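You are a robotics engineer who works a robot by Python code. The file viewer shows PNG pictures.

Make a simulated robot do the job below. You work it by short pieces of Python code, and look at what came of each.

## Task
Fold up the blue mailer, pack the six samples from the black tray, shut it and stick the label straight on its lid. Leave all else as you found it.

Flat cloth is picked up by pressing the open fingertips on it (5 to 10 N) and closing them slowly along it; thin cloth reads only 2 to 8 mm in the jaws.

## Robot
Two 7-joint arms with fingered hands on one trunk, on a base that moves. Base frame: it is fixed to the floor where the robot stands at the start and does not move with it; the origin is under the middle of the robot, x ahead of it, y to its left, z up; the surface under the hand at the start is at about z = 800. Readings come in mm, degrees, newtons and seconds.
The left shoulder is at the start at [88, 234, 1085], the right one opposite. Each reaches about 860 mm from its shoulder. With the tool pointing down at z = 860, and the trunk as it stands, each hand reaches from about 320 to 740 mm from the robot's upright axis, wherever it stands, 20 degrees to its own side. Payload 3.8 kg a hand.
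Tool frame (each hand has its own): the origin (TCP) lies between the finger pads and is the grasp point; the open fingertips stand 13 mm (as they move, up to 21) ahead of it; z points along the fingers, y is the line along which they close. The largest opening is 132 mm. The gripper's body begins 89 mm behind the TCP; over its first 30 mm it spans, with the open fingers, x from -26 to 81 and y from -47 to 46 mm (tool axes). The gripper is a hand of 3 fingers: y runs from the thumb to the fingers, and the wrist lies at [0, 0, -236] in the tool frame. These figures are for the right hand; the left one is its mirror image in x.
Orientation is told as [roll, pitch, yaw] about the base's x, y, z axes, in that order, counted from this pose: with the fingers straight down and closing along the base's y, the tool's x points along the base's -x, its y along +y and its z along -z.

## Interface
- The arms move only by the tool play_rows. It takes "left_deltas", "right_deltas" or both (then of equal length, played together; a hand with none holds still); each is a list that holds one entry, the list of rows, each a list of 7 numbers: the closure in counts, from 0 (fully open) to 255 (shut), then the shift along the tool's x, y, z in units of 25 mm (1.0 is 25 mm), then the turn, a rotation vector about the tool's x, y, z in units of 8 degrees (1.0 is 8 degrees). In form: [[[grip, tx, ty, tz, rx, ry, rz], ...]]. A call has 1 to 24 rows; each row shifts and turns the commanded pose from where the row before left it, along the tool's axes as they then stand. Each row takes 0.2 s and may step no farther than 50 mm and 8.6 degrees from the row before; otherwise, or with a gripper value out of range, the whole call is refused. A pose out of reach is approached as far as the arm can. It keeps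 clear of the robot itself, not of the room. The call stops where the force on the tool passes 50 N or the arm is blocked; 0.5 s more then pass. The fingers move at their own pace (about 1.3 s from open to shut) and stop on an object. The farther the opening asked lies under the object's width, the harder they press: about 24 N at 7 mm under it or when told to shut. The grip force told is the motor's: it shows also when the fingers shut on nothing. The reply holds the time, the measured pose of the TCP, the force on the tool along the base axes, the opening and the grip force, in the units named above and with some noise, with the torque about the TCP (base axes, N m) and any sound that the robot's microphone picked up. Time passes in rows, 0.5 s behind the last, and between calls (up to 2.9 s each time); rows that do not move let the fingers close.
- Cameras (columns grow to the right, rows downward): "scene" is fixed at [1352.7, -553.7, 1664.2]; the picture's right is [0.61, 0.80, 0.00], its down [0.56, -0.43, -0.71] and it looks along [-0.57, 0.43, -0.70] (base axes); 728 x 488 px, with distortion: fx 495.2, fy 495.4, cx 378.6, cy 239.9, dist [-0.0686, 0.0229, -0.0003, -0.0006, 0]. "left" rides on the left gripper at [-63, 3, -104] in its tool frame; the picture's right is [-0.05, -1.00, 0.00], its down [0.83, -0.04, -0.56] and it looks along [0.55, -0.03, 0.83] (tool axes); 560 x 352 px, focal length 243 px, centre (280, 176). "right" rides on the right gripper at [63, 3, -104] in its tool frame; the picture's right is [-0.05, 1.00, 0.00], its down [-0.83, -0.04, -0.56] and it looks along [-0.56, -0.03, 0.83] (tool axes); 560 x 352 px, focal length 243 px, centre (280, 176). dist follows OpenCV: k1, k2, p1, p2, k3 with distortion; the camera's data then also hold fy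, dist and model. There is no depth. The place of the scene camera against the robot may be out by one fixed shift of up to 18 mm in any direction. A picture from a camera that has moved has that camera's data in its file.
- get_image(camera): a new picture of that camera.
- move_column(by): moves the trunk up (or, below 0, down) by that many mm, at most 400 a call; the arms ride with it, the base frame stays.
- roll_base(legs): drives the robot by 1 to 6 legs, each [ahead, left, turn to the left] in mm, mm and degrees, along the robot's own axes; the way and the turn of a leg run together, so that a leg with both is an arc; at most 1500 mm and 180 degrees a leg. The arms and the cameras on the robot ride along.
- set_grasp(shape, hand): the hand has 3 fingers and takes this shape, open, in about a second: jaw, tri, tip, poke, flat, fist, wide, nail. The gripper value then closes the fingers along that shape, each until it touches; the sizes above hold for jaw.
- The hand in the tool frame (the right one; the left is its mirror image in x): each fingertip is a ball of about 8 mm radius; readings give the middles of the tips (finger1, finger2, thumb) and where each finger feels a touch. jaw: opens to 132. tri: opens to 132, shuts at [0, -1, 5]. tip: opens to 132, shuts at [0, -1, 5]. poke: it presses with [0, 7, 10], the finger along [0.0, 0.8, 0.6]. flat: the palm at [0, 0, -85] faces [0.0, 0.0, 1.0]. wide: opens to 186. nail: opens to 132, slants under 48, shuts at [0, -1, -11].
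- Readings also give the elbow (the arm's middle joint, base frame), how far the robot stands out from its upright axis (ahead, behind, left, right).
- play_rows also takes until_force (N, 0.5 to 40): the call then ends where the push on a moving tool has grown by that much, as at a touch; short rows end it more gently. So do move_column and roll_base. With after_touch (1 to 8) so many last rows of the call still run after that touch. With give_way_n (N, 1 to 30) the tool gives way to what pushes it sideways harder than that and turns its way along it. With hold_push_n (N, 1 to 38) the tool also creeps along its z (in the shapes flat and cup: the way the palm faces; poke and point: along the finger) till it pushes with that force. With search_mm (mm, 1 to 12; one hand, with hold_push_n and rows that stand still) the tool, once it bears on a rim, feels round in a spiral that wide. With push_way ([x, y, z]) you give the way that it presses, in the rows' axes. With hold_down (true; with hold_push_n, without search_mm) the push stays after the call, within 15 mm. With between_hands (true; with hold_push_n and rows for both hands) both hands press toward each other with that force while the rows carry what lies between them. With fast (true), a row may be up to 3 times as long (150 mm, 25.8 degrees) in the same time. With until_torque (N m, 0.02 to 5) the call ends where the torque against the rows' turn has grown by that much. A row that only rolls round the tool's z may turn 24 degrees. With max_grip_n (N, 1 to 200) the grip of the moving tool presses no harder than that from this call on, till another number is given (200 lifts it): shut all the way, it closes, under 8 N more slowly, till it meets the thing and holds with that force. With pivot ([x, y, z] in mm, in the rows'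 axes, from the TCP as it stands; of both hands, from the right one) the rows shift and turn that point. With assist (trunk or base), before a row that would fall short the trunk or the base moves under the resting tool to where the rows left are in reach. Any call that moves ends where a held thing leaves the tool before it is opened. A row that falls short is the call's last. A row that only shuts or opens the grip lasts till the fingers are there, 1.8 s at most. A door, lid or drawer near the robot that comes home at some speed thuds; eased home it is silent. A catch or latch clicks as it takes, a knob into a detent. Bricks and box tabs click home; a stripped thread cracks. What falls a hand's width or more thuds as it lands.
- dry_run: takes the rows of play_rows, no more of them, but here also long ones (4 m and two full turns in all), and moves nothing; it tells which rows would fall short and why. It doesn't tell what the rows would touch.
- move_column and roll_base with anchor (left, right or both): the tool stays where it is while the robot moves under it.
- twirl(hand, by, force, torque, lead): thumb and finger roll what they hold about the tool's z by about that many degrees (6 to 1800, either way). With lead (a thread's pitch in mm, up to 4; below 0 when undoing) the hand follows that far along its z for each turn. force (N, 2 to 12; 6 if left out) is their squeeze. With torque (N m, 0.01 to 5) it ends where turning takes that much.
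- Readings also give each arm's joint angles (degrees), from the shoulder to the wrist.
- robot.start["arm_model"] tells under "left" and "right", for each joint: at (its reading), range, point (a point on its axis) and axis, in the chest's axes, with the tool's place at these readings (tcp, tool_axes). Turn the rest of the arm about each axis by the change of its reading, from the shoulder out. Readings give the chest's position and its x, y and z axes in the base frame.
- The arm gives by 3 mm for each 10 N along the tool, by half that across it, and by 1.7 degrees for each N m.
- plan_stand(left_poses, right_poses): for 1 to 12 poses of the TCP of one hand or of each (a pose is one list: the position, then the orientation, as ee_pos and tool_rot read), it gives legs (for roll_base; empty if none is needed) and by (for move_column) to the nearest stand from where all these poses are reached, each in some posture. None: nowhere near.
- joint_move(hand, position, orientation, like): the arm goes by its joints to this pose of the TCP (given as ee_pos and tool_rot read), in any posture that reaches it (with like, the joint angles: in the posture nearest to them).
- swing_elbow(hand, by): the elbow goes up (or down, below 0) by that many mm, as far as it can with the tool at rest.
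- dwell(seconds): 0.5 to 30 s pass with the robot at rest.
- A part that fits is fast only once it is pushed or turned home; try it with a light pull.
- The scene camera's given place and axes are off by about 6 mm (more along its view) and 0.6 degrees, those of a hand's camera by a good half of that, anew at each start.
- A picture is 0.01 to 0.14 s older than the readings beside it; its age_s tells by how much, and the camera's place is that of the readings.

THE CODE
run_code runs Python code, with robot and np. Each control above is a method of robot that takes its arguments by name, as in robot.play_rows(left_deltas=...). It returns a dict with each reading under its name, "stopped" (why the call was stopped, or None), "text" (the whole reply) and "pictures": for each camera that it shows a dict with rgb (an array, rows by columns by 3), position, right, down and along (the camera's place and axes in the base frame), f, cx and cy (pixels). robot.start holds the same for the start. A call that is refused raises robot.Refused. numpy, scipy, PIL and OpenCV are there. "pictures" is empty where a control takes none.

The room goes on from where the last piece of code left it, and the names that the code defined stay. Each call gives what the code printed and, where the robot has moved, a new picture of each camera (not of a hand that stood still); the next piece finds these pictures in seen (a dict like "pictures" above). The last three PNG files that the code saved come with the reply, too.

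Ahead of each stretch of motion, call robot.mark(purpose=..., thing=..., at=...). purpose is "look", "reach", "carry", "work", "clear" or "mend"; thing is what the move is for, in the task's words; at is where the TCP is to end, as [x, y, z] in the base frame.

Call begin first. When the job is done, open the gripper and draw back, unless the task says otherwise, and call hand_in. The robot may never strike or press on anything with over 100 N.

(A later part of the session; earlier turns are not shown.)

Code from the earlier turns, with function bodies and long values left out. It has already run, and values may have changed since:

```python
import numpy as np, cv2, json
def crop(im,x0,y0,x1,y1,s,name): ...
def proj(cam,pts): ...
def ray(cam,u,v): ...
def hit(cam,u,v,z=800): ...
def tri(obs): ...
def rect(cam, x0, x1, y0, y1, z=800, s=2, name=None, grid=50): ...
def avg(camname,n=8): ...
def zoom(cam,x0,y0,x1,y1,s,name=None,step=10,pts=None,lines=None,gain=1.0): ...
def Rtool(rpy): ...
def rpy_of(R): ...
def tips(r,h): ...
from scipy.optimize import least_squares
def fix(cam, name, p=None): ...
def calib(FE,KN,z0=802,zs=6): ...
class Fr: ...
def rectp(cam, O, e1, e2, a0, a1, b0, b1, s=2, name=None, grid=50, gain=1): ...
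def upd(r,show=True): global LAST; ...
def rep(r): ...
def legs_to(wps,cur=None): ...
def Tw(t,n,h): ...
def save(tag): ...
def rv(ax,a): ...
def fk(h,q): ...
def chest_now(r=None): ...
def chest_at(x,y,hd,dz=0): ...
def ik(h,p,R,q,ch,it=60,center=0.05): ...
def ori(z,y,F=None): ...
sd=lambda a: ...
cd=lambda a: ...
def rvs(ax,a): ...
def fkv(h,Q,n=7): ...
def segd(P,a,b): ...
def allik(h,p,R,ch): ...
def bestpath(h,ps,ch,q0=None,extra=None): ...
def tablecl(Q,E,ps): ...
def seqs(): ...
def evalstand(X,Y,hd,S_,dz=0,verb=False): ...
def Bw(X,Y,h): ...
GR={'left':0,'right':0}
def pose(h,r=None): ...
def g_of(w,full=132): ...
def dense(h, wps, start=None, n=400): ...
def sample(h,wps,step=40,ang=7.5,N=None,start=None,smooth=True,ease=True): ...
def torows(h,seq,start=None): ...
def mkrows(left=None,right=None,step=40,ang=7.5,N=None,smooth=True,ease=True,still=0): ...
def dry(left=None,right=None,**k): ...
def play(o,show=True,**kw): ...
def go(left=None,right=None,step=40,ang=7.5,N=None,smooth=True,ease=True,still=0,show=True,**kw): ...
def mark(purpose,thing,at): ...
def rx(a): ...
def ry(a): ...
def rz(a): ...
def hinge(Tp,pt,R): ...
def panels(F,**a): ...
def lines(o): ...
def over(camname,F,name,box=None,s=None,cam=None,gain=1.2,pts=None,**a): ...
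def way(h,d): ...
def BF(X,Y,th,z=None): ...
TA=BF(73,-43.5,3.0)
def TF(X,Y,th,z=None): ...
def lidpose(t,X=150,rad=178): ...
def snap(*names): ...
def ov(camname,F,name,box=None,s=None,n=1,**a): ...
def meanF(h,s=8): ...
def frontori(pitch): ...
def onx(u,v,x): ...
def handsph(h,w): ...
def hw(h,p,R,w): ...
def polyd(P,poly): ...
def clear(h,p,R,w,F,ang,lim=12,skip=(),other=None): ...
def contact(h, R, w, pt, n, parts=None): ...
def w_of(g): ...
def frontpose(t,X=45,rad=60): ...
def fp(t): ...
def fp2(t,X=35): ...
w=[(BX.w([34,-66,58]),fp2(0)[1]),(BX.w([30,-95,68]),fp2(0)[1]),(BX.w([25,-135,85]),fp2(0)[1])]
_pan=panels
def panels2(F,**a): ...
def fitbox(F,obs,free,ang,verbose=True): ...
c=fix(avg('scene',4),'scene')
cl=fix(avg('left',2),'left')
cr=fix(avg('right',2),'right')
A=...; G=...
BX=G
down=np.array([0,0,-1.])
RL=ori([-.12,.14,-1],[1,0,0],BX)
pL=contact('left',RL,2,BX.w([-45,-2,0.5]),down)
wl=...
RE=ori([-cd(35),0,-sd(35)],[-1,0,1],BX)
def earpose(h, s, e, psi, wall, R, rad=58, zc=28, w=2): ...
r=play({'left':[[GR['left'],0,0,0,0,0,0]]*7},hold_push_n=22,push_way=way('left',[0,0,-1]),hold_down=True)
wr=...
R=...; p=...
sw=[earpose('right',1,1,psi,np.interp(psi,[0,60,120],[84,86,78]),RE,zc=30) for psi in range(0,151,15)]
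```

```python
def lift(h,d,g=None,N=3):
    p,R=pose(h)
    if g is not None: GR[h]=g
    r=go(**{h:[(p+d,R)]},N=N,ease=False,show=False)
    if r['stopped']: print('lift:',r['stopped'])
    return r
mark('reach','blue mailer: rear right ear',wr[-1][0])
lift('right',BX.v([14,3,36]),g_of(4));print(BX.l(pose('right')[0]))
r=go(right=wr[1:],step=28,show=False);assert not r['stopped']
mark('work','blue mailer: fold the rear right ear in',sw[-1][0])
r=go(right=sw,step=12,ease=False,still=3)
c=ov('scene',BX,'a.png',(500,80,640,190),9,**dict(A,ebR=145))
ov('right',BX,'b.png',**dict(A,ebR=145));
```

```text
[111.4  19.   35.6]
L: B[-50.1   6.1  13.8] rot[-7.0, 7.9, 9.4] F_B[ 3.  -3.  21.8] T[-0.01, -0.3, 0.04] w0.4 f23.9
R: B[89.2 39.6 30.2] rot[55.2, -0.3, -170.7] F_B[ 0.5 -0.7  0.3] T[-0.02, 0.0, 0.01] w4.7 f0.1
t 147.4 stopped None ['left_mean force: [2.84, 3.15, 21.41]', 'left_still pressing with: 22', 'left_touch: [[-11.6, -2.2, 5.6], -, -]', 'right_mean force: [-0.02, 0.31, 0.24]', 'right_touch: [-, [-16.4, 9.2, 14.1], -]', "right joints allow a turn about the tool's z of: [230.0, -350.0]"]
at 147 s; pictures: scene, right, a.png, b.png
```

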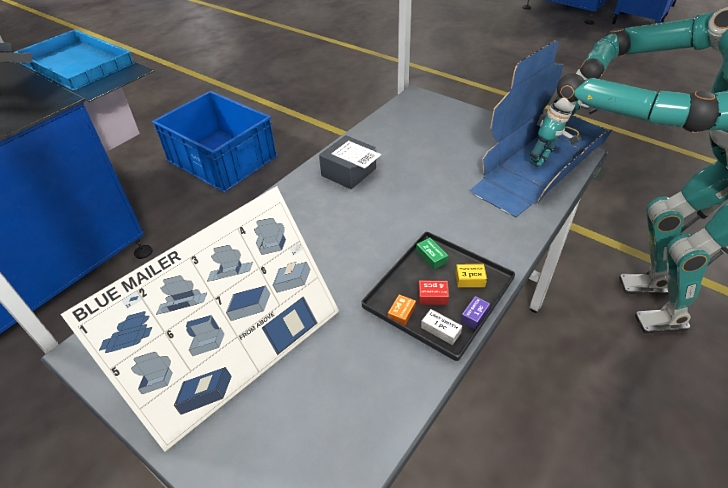

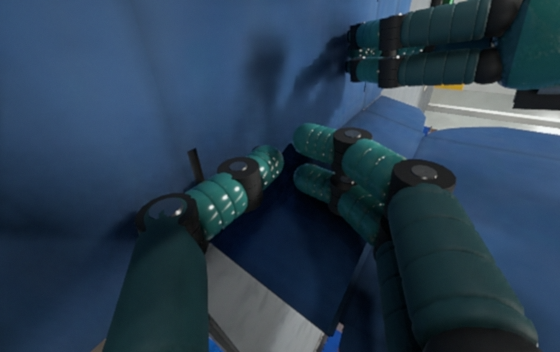

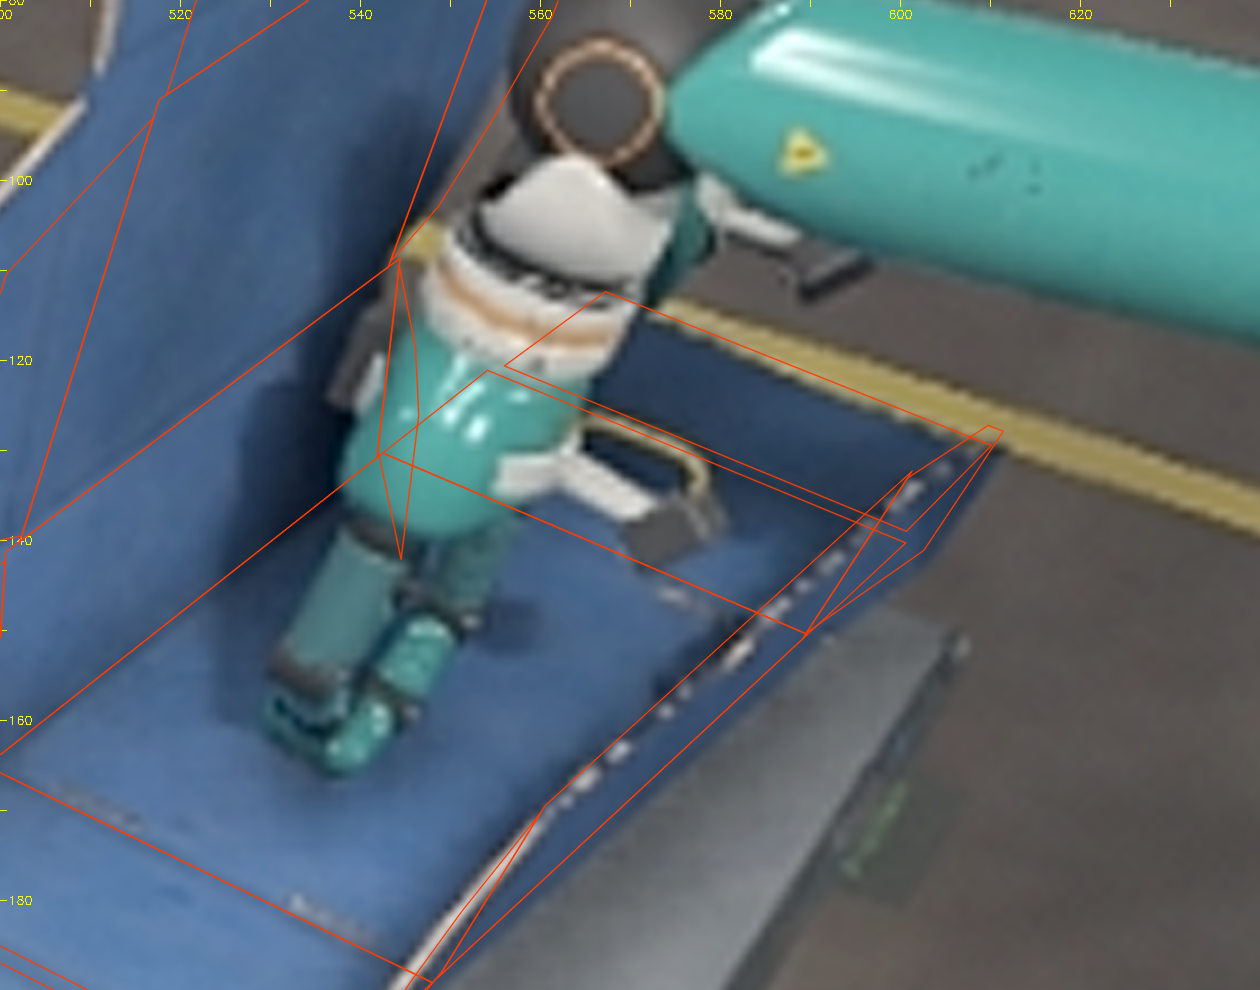

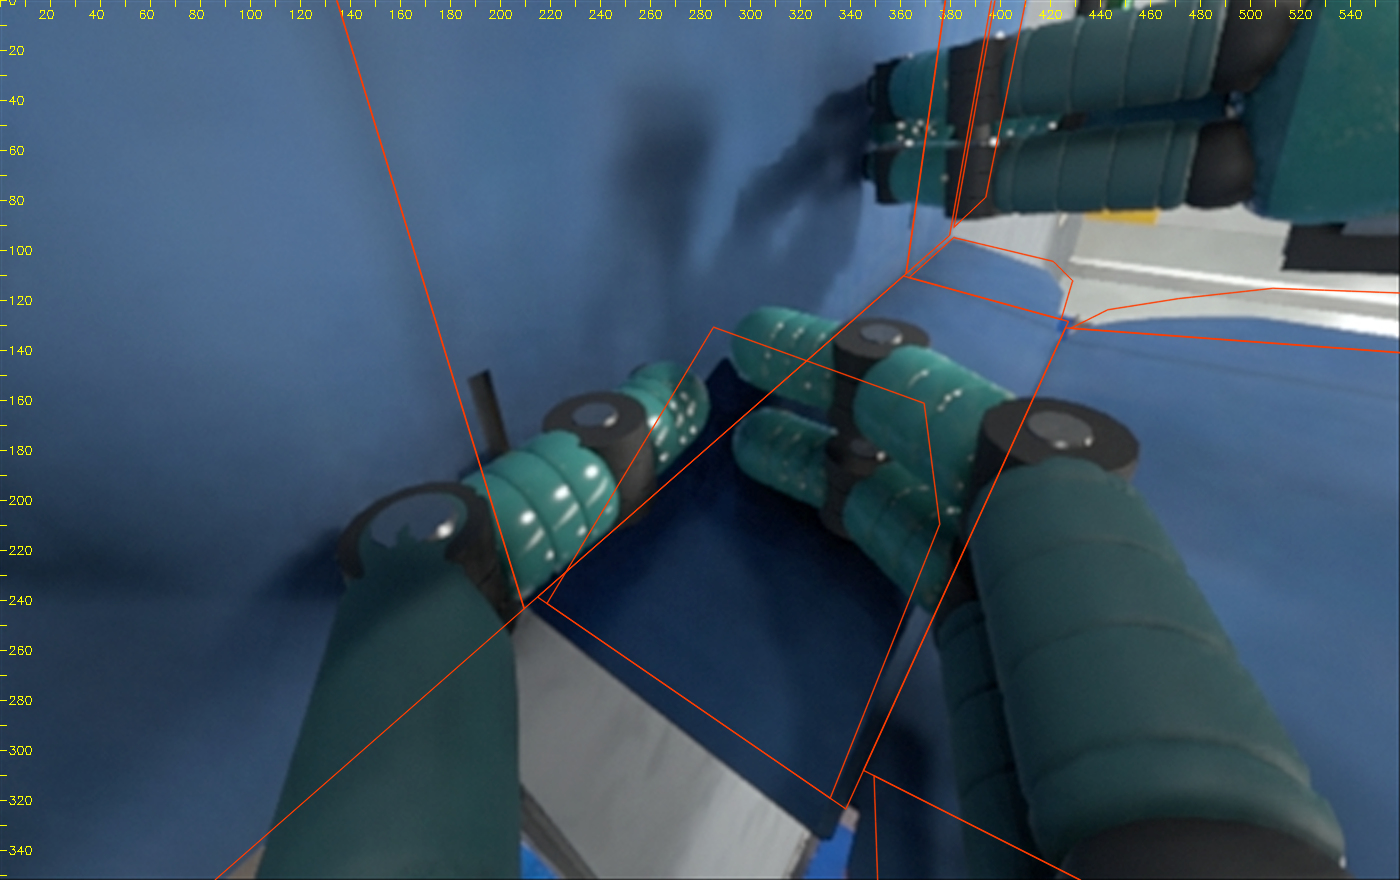

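```python
back=[earpose('right',1,1,psi,78,RE,zc=30) for psi in (135,118,100,82,66)]
w=back+[(BX.w([205,-15,32]),RE),(BX.w([228,-75,32]),RE)]
mark('reach','blue mailer: front right ear',BX.w([192,-124,28]))
r=go(right=w,step=20,ease=False,show=False)
c=ov('scene',BX,'a.png',(460,30,660,230),6,**dict(A,ebR=80,back=76))
ov('right',BX,'b.png',**dict(A,ebR=80,back=76));
```

```text
at 150 s; pictures: scene, right, a.png, b.png
```

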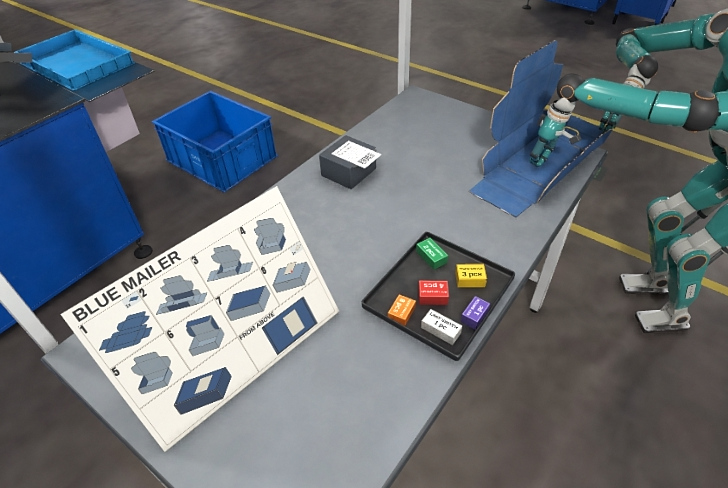

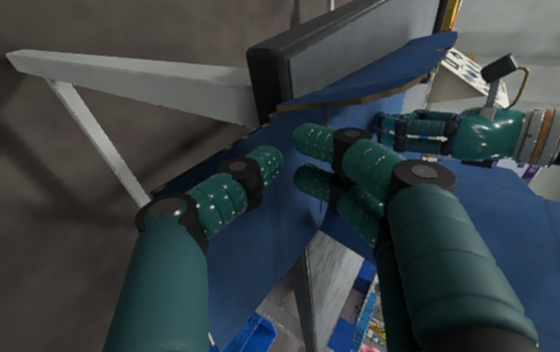

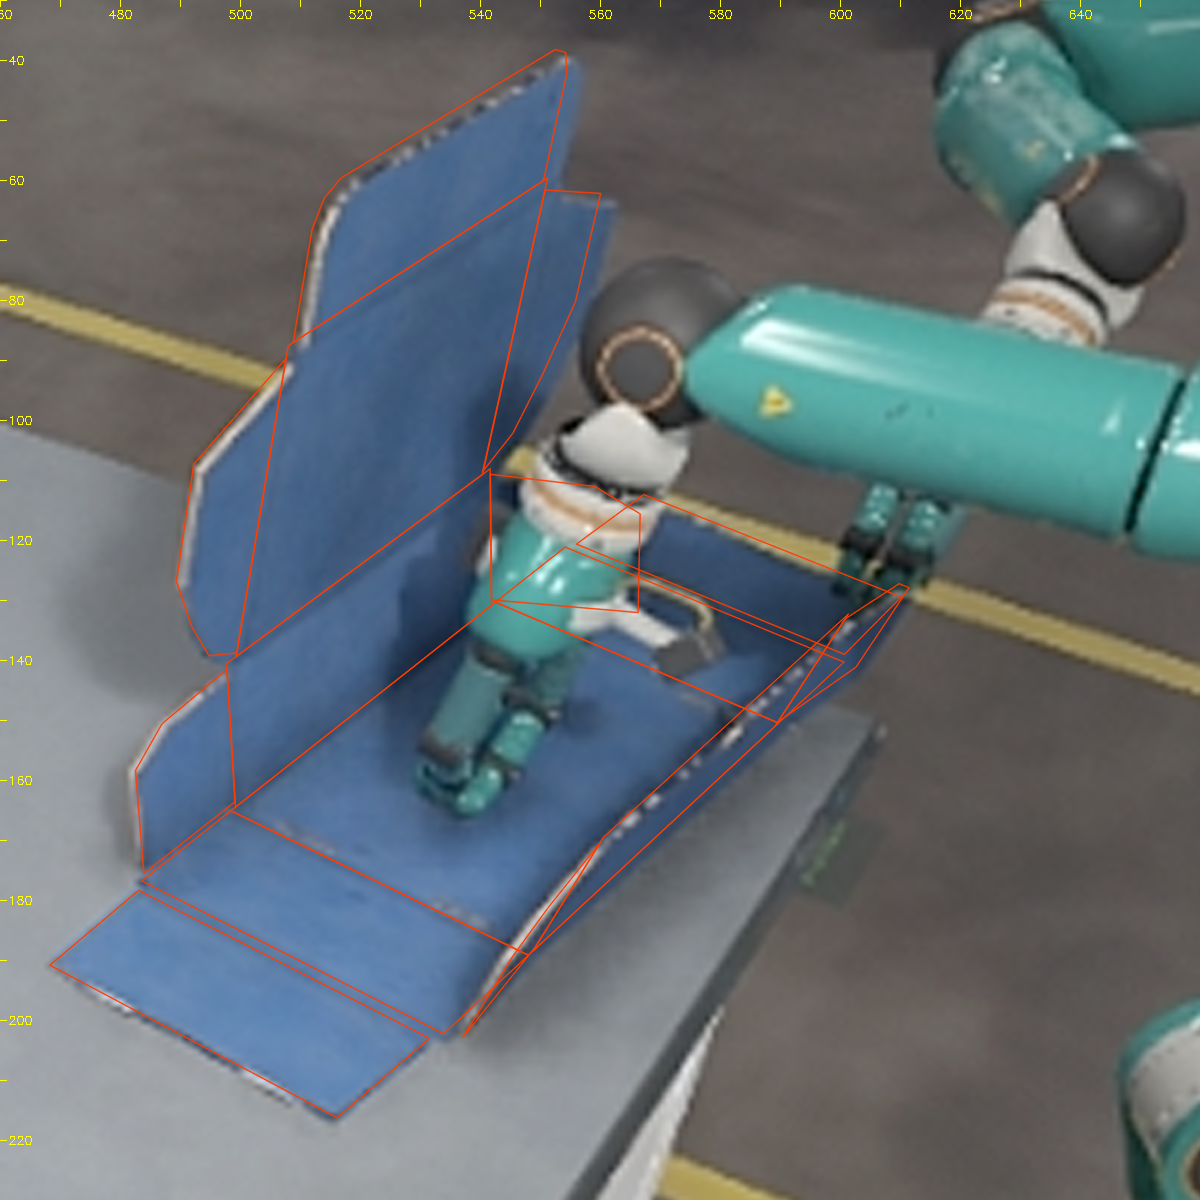

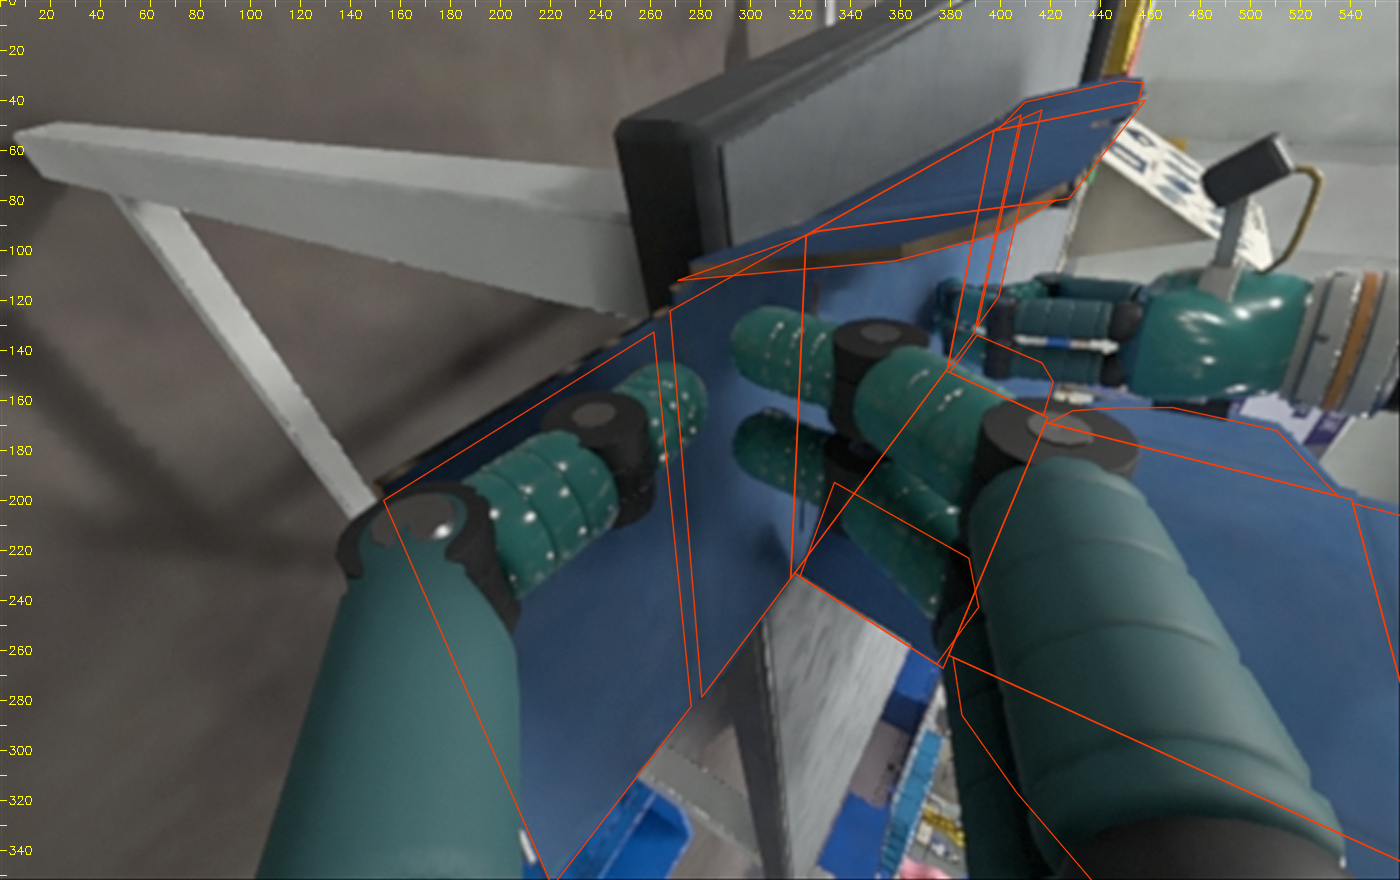

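```python
A.update(ebR=85,back=77,lid=15)
w=[(BX.w([224,-120,31]),RE),(BX.w([196,-122,29]),RE)]
sw=[earpose('right',1,-1,psi,np.interp(psi,[0,60,120],[80,84,76]),RE,zc=30) for psi in range(0,151,15)]
for p,R,g in sample('right',w+sw[:1],step=15): print(BX.l(p),clear('right',p,R,4,BX,A))
mark('work','blue mailer: fold the front right ear in',sw[-1][0])
r=go(right=w+sw,step=13,ease=False,still=3)
ov('right',BX,'a.png',**dict(A,efR=148));
assert not r['stopped']
back=[earpose('right',1,-1,psi,76,RE,zc=30) for psi in (135,118,100,82,66)]
mark('reach','blue mailer: right side wall',BX.w([300,0,20]))
r=go(right=back+[(BX.w([230,-25,36]),RE),(BX.w([310,-5,36]),RE)],step=22,ease=False)
c=ov('scene',BX,'b.png',(460,30,660,230),6,**dict(A,efR=82))
ov('right',BX,'c.png',**dict(A,efR=82));
```

```text
[228.7 -84.5  31.2] ['efR:f10:11', 'inR:th2:11']
[ 228.7 -102.3   31.2] ['efR:f2nail:11']
[ 227.1 -114.9   31.1] ['efR:f2nail:10']
[ 224.1 -120.    31. ] ['efR:f20:10']
[ 212.4 -120.8   30.5] ['efR:f21:2']
[ 197.6 -121.9   29.3] ['efR:f22:-1']
[ 191.2 -115.    26.3] ['efR:f22:-7']
[ 189.5 -108.    24. ] ['efR:f21:-9']
L: B[-50.2   6.2  13.8] rot[-7.0, 7.9, 9.4] F_B[ 2.2 -2.5 20.4] T[-0.02, -0.26, 0.07] w0.4 f23.9
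R: B[ 88.8 -39.5  31.9] rot[55.4, 0.2, -171.0] F_B[ 0.1  0.7 -0.2] T[0.0, 0.01, -0.01] w3.3 f0.1
t 155.3 stopped None ['left_mean force: [2.9, 2.65, 20.72]', 'left_still pressing with: 22', 'left_touch: [[-11.9, -2.1, 5.7], -, -]', 'right_mean force: [-0.45, 0.31, -0.06]', 'right_touch: [[16.8, 8.2, 13.7], -, -]', "right joints allow a turn about the tool's z of: [210.0, -330.0]"]
L: B[-48.6   6.4  12.5] rot[-7.0, 8.0, 9.4] F_B[ 2.4 -2.6 21.4] T[-0.01, -0.26, 0.05] w0.4 f24.4
R: B[309.   -3.   36.1] rot[54.8, 0.1, -171.0] F_B[ 0.6 -0.4  0.2] T[0.01, -0.01, 0.01] w3.5 f0.0
t 158.2 stopped None ['left_still pressing with: 22', 'left_touch: [[-11.4, -2.4, 5.7], -, -]', "right joints allow a turn about the tool's z of: [210.0, -290.0]"]
at 158 s; pictures: scene, right, a.png, b.png, c.png
```

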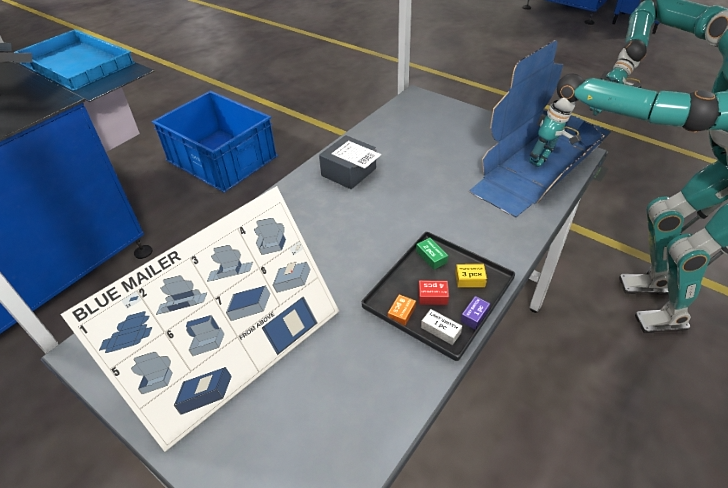

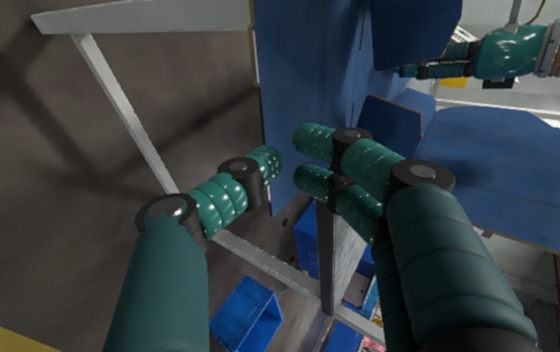

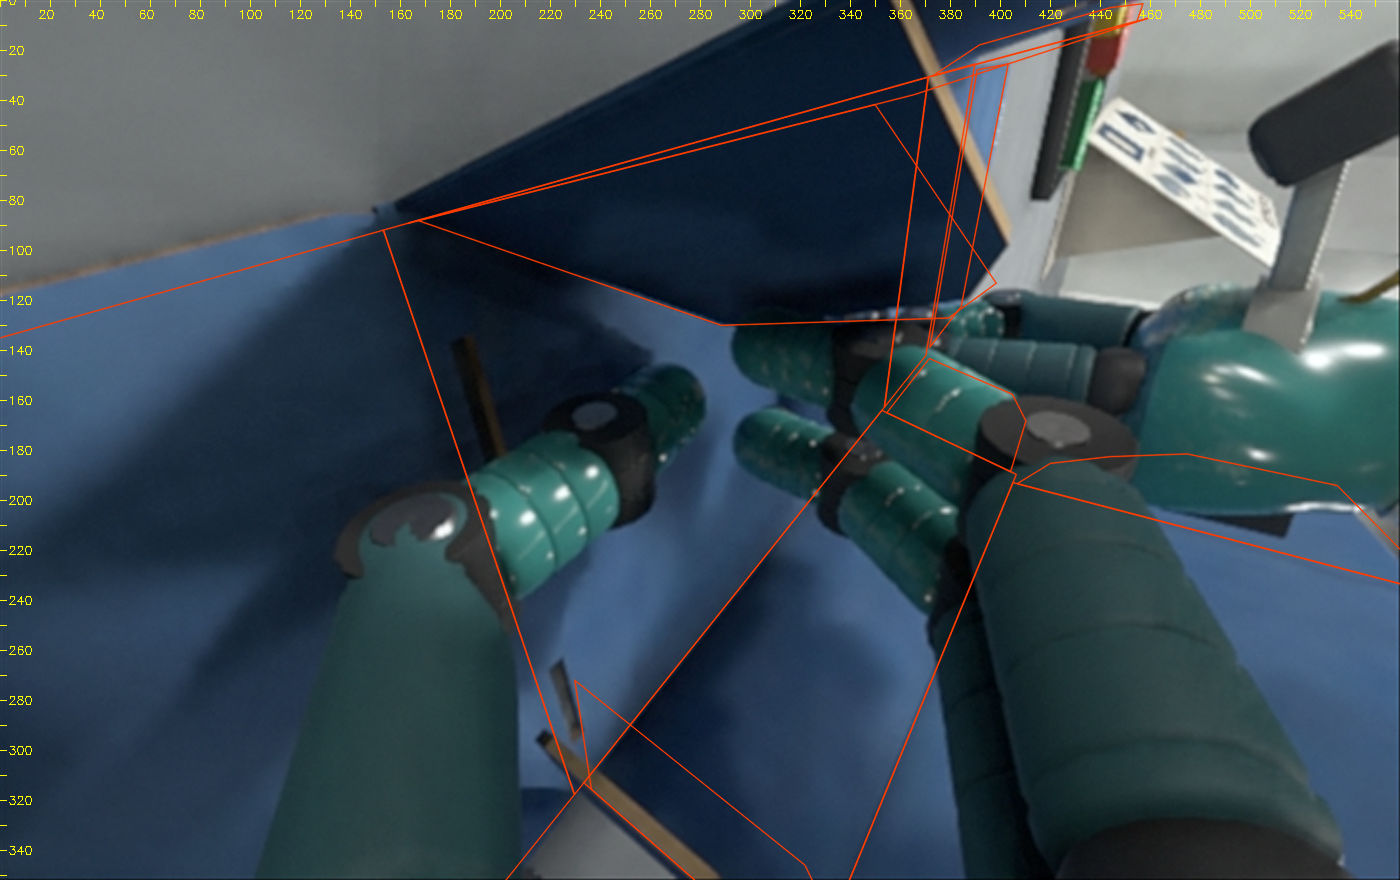

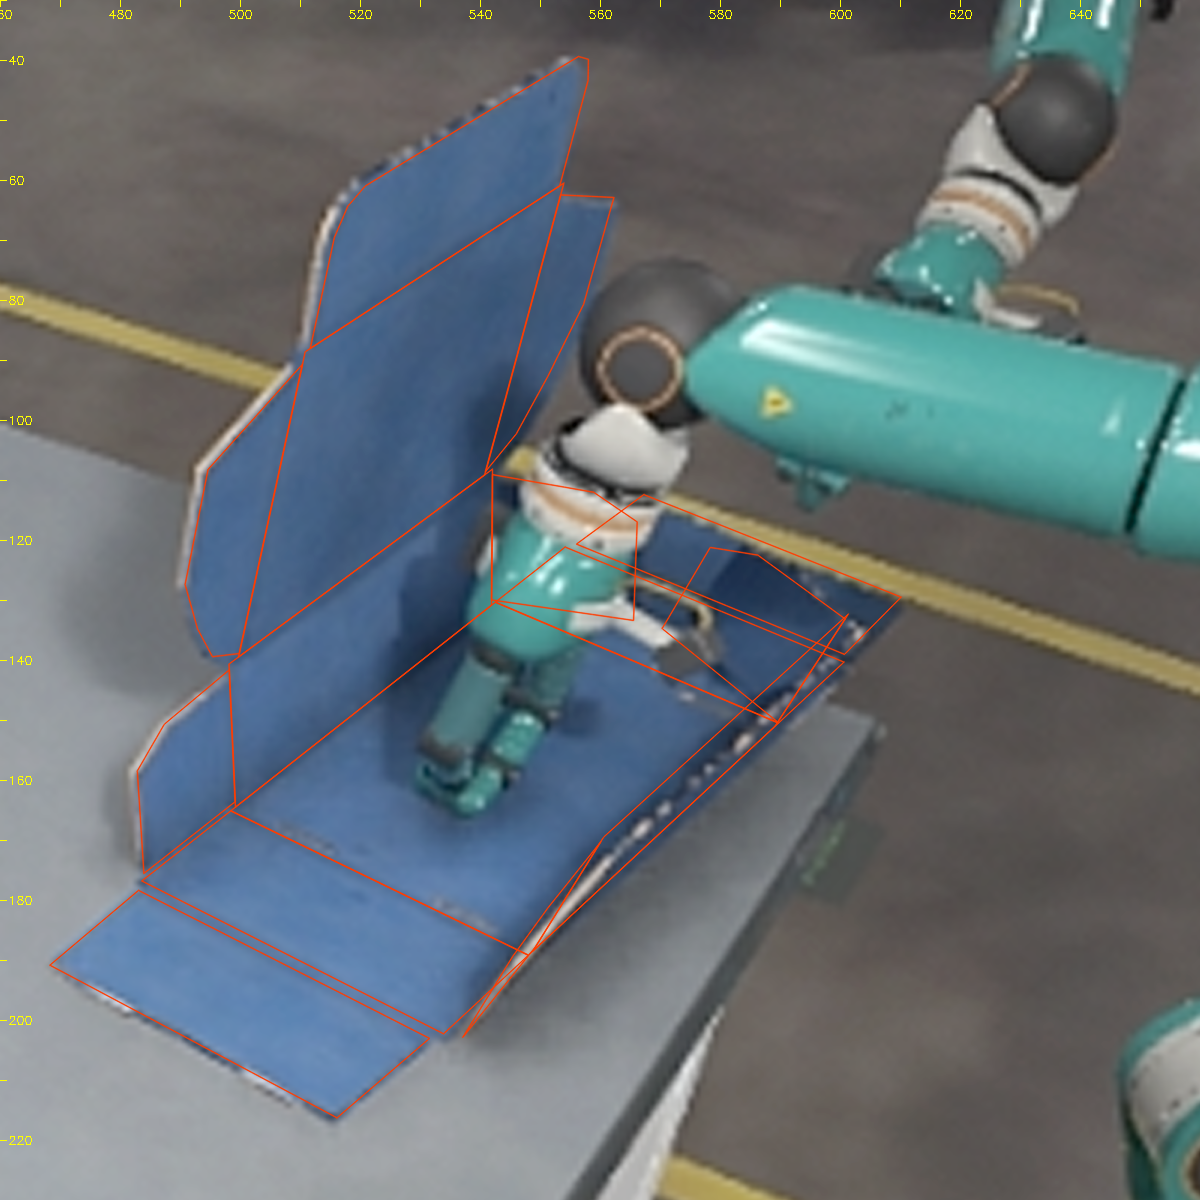

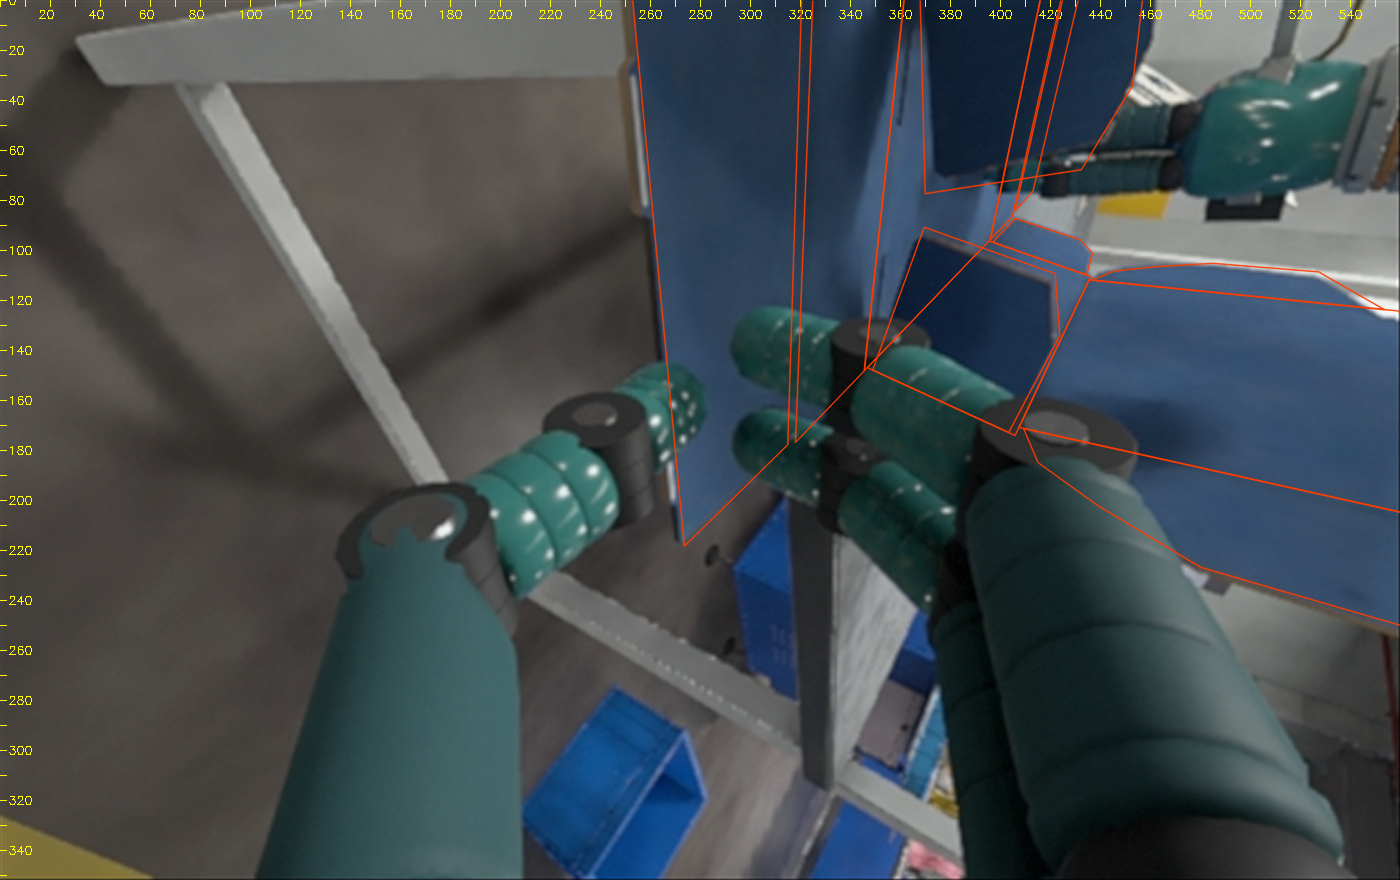

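```python
A.update(efR=82,ebR=86,front=71,back=77,lid=15)
def twopt(h,s,Fb,Tb,Y=-8,tilt=0):
    # finger-ball and thumb-ball centres in the (X,z) plane of side s
    Fb=np.array(Fb,float);Tb=np.array(Tb,float);d=Fb-Tb;L=np.linalg.norm(d);d/=L
    y=np.array([s*d[0],0,d[1]]);z=np.array([-s*d[1],0,d[0]]);z[1]=np.tan(np.radians(tilt))
    R=ori(z,y,BX);m=(Fb+Tb)/2
    return BX.w([s*m[0],Y,m[1]])-4.6*R[:,2],R,g_of(max(L-16.6,0))
def side1(h,s,th,rad=134,w=60,pitch=0):
    d=np.array([cd(th),sd(th)]);m=np.array([sd(th),-cd(th)])
    Fb=np.array([126,-1.5])+rad*d+(1.5+np.interp(th,[0,30,60,90],[12,11,10.5,10]))*m
    return twopt(h,s,Fb,Fb+(w+16.6)*np.array([sd(pitch),-cd(pitch)]))
def side2(h,s,ph,gap=1.5):
    H=np.array([126,73.5])+7*np.array([-sd(ph/2),cd(ph/2)]);d=np.array([-sd(ph),cd(ph)]);m=np.array([cd(ph),sd(ph)])
    Fb=H+np.interp(ph,[0,110,180],[52,52,44])*d+(1.5+np.interp(ph,[0,90,120],[10,9.5,8]))*m
    Tb=np.array([127.5+np.interp(ph,[0,60,100],[10,9,8])+gap,np.interp(ph,[0,100,135,180],[56,54,44,30])])
    return twopt(h,s,Fb,Tb,tilt=np.interp(ph,[40,110],[0,5]))
oth=('left',)+pose('left')+(0,)
P1=[side1('right',1,t) for t in range(0,91,10)];P2=[side2('right',1,f) for f in range(0,181,15)]
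for t,(p,R,g) in zip(range(0,91,10),P1): print(t,BX.l(p),round(w_of(g)),clear('right',p,R,w_of(g),BX,dict(A,outR=t),lim=8,other=oth))
for f,(p,R,g) in zip(range(0,181,15),P2): print(f,BX.l(p),round(w_of(g)),(R[:,2]@BX.R*10).round(1),clear('right',p,R,w_of(g),BX,dict(A,outR=90,inR=f,back=85,front=85,ebR=90,efR=90),lim=6,other=oth))
p0,R0_,g0=P1[0]
w0=[(BX.w([322,-8,-10]),ori([-cd(18),0,-sd(18)],[0,0,1],BX),g_of(25)),(p0+BX.v([35,0,-10]),R0_,g0),(p0+BX.v([0,0,-6]),R0_,g0)]
for p,R,g in sample('right',w0,step=20): print(BX.l(p),clear('right',p,R,w_of(g),BX,A))
dry(right=w0+P1+P2[1:]);
```

```text
0 [264.6  -8.  -53.3] 60 ['inR:f12:-8']
10 [264.9  -8.  -29.5] 60 ['inR:f12:-5']
20 [260.9  -8.   -6. ] 60 ['inR:f12:-1']
30 [252.9  -8.   16.4] 60 ['inR:f12:2']
40 [241.2  -8.   36.9] 60 ['inR:f10:3']
50 [226.1  -8.   55. ] 60 ['inR:f1nail:2']
60 [208.   -8.   70.2] 60 ['inR:f1nail:1']
70 [187.6  -8.   82.1] 60 ['inR:f1nail:0']
80 [165.4  -8.   90.1] 60 ['inR:f1nail:-0']
90 [142.1  -8.   94.2] 60 ['efR:th0:3', 'outR:thnail:-1', 'inR:f1nail:-1']
0 [142.8  -8.   94.3] 60 [-10.   -0.   -0.2] ['efR:thnail:5', 'outR:thnail:1', 'inR:f1nail:-1']
15 [135.2  -8.   95.6] 63 [-9.8 -0.  -2. ] ['efR:thnail:5', 'outR:thnail:1', 'inR:f1nail:-1']
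30 [127.5  -8.   94.9] 65 [-9.3  0.  -3.7] ['efR:thnail:5', 'outR:thnail:1', 'inR:f1nail:-1']
45 [120.3  -8.   92.3] 66 [-8.5  0.1 -5.3] ['efR:thnail:6', 'outR:thnail:2', 'inR:f1nail:-1']
60 [113.9  -8.1  88.1] 65 [-7.4  0.2 -6.7] ['outR:thnail:2', 'inR:f1nail:-1']
75 [108.8  -8.2  82.5] 63 [-6.1  0.4 -7.9] ['outR:th0:2', 'inR:f1nail:-1']
90 [105.3  -8.3  75.9] 60 [-4.6  0.6 -8.9] ['efR:th0:6', 'outR:th0:2', 'inR:f1nail:-1']
105 [103.6  -8.4  67.8] 56 [-3.   0.8 -9.5] ['efR:th0:6', 'outR:th0:1', 'inR:f1nail:-2']
120 [104.9  -8.4  58.6] 50 [-1.7  0.9 -9.8] ['efR:th0:6', 'outR:th0:2', 'inR:f1nail:-2']
135 [107.9  -8.4  50.6] 42 [-0.7  0.9 -9.9] ['efR:th0:5', 'outR:th0:1', 'inR:f1nail:-1']
150 [112.1  -8.4  43.7] 33 [  0.1   0.9 -10. ] ['efR:th0:5', 'outR:th0:1', 'inR:f10:-1']
165 [117.3  -8.4  38.3] 22 [ 0.5  0.9 -9.9] ['efR:th0:6', 'outR:th0:2', 'inR:f10:-0']
180 [123.2  -8.4  34.3] 11 [  0.2   0.9 -10. ] ['efR:f10:3', 'ebR:f20:3', 'outR:th0:2', 'inR:f10:-0']
[313.1  -4.3  28.3] []
[319.4  -6.6  11.1] []
[321.9  -7.9  -5.9] []
[320.3  -8.  -24.8] []
[313.9  -8.  -46.2] []
[304.5  -8.  -61.2] []
[292.9  -8.  -63.2] []
[274.3  -8.  -61.5] ['inR:f12:3']
[264.6  -8.  -59.3] ['inR:f12:-2']
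26 rows: every row is in reach
right fingertips at the last pose, as now bent (base frame): [[699.0, 665.0, 829.0], [676.0, 661.0, 830.0], [684.0, 684.0, 832.0]]
at 158 s; pictures: scene
```

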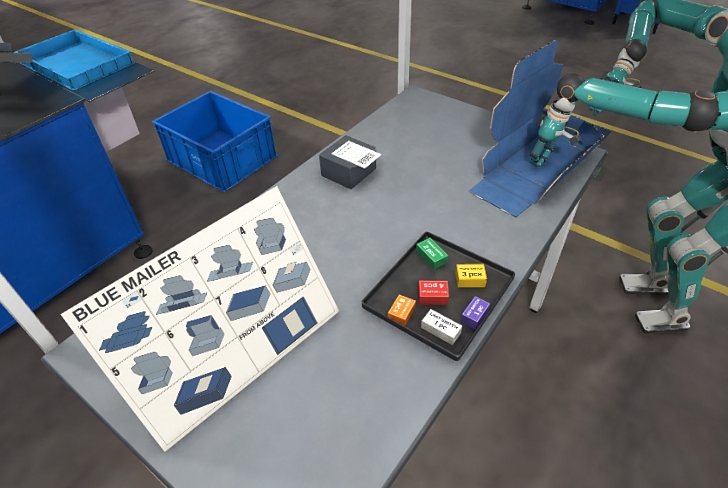

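```python
w0=[(BX.w([322,-8,-10]),ori([-cd(18),0,-sd(18)],[0,0,1],BX),g_of(25)),(p0+BX.v([35,0,-14]),R0_,g0),(p0+BX.v([2,0,-12]),R0_,g0)]
mark('reach','blue mailer: right side wall',w0[-1][0])
r=go(right=w0,step=25,show=False,max_grip_n=14);assert not r['stopped']
mark('work','blue mailer: raise the right side wall',P1[-1][0])
r=go(right=P1,step=14,ease=False,still=3)
c=ov('scene',BX,'a.png',(460,30,660,230),6,**dict(A,outR=90,efR=90,ebR=90))
ov('right',BX,'b.png',**dict(A,outR=90,efR=90,ebR=90));
ov('left',BX,'c.png',**dict(A,outR=90,efR=90,ebR=90));
```

```text
L: B[-48.8   6.5  12.5] rot[-7.0, 8.0, 9.4] F_B[ 2.8 -2.2 22.1] T[0.02, -0.25, 0.09] w0.4 f24.0
R: B[140.7  -7.   92.6] rot[89.6, 0.1, -171.0] F_B[ 1.2 -0.2 -0.4] T[0.13, -0.01, -0.04] w60.2 f0.1
t 164.4 stopped None ['left_mean force: [1.62, 2.87, 20.99]', 'left_still pressing with: 22', 'left_touch: [[-12.0, -2.2, 6.0], -, -]', 'right_mean force: [-0.72, 2.56, -0.3]', 'right_touch: [-, -, [-2.2, -43.7, 13.4]]', "right joints allow a turn about the tool's z of: [220.0, -330.0]"]
at 164 s; pictures: scene, right, a.png, b.png, c.png
```

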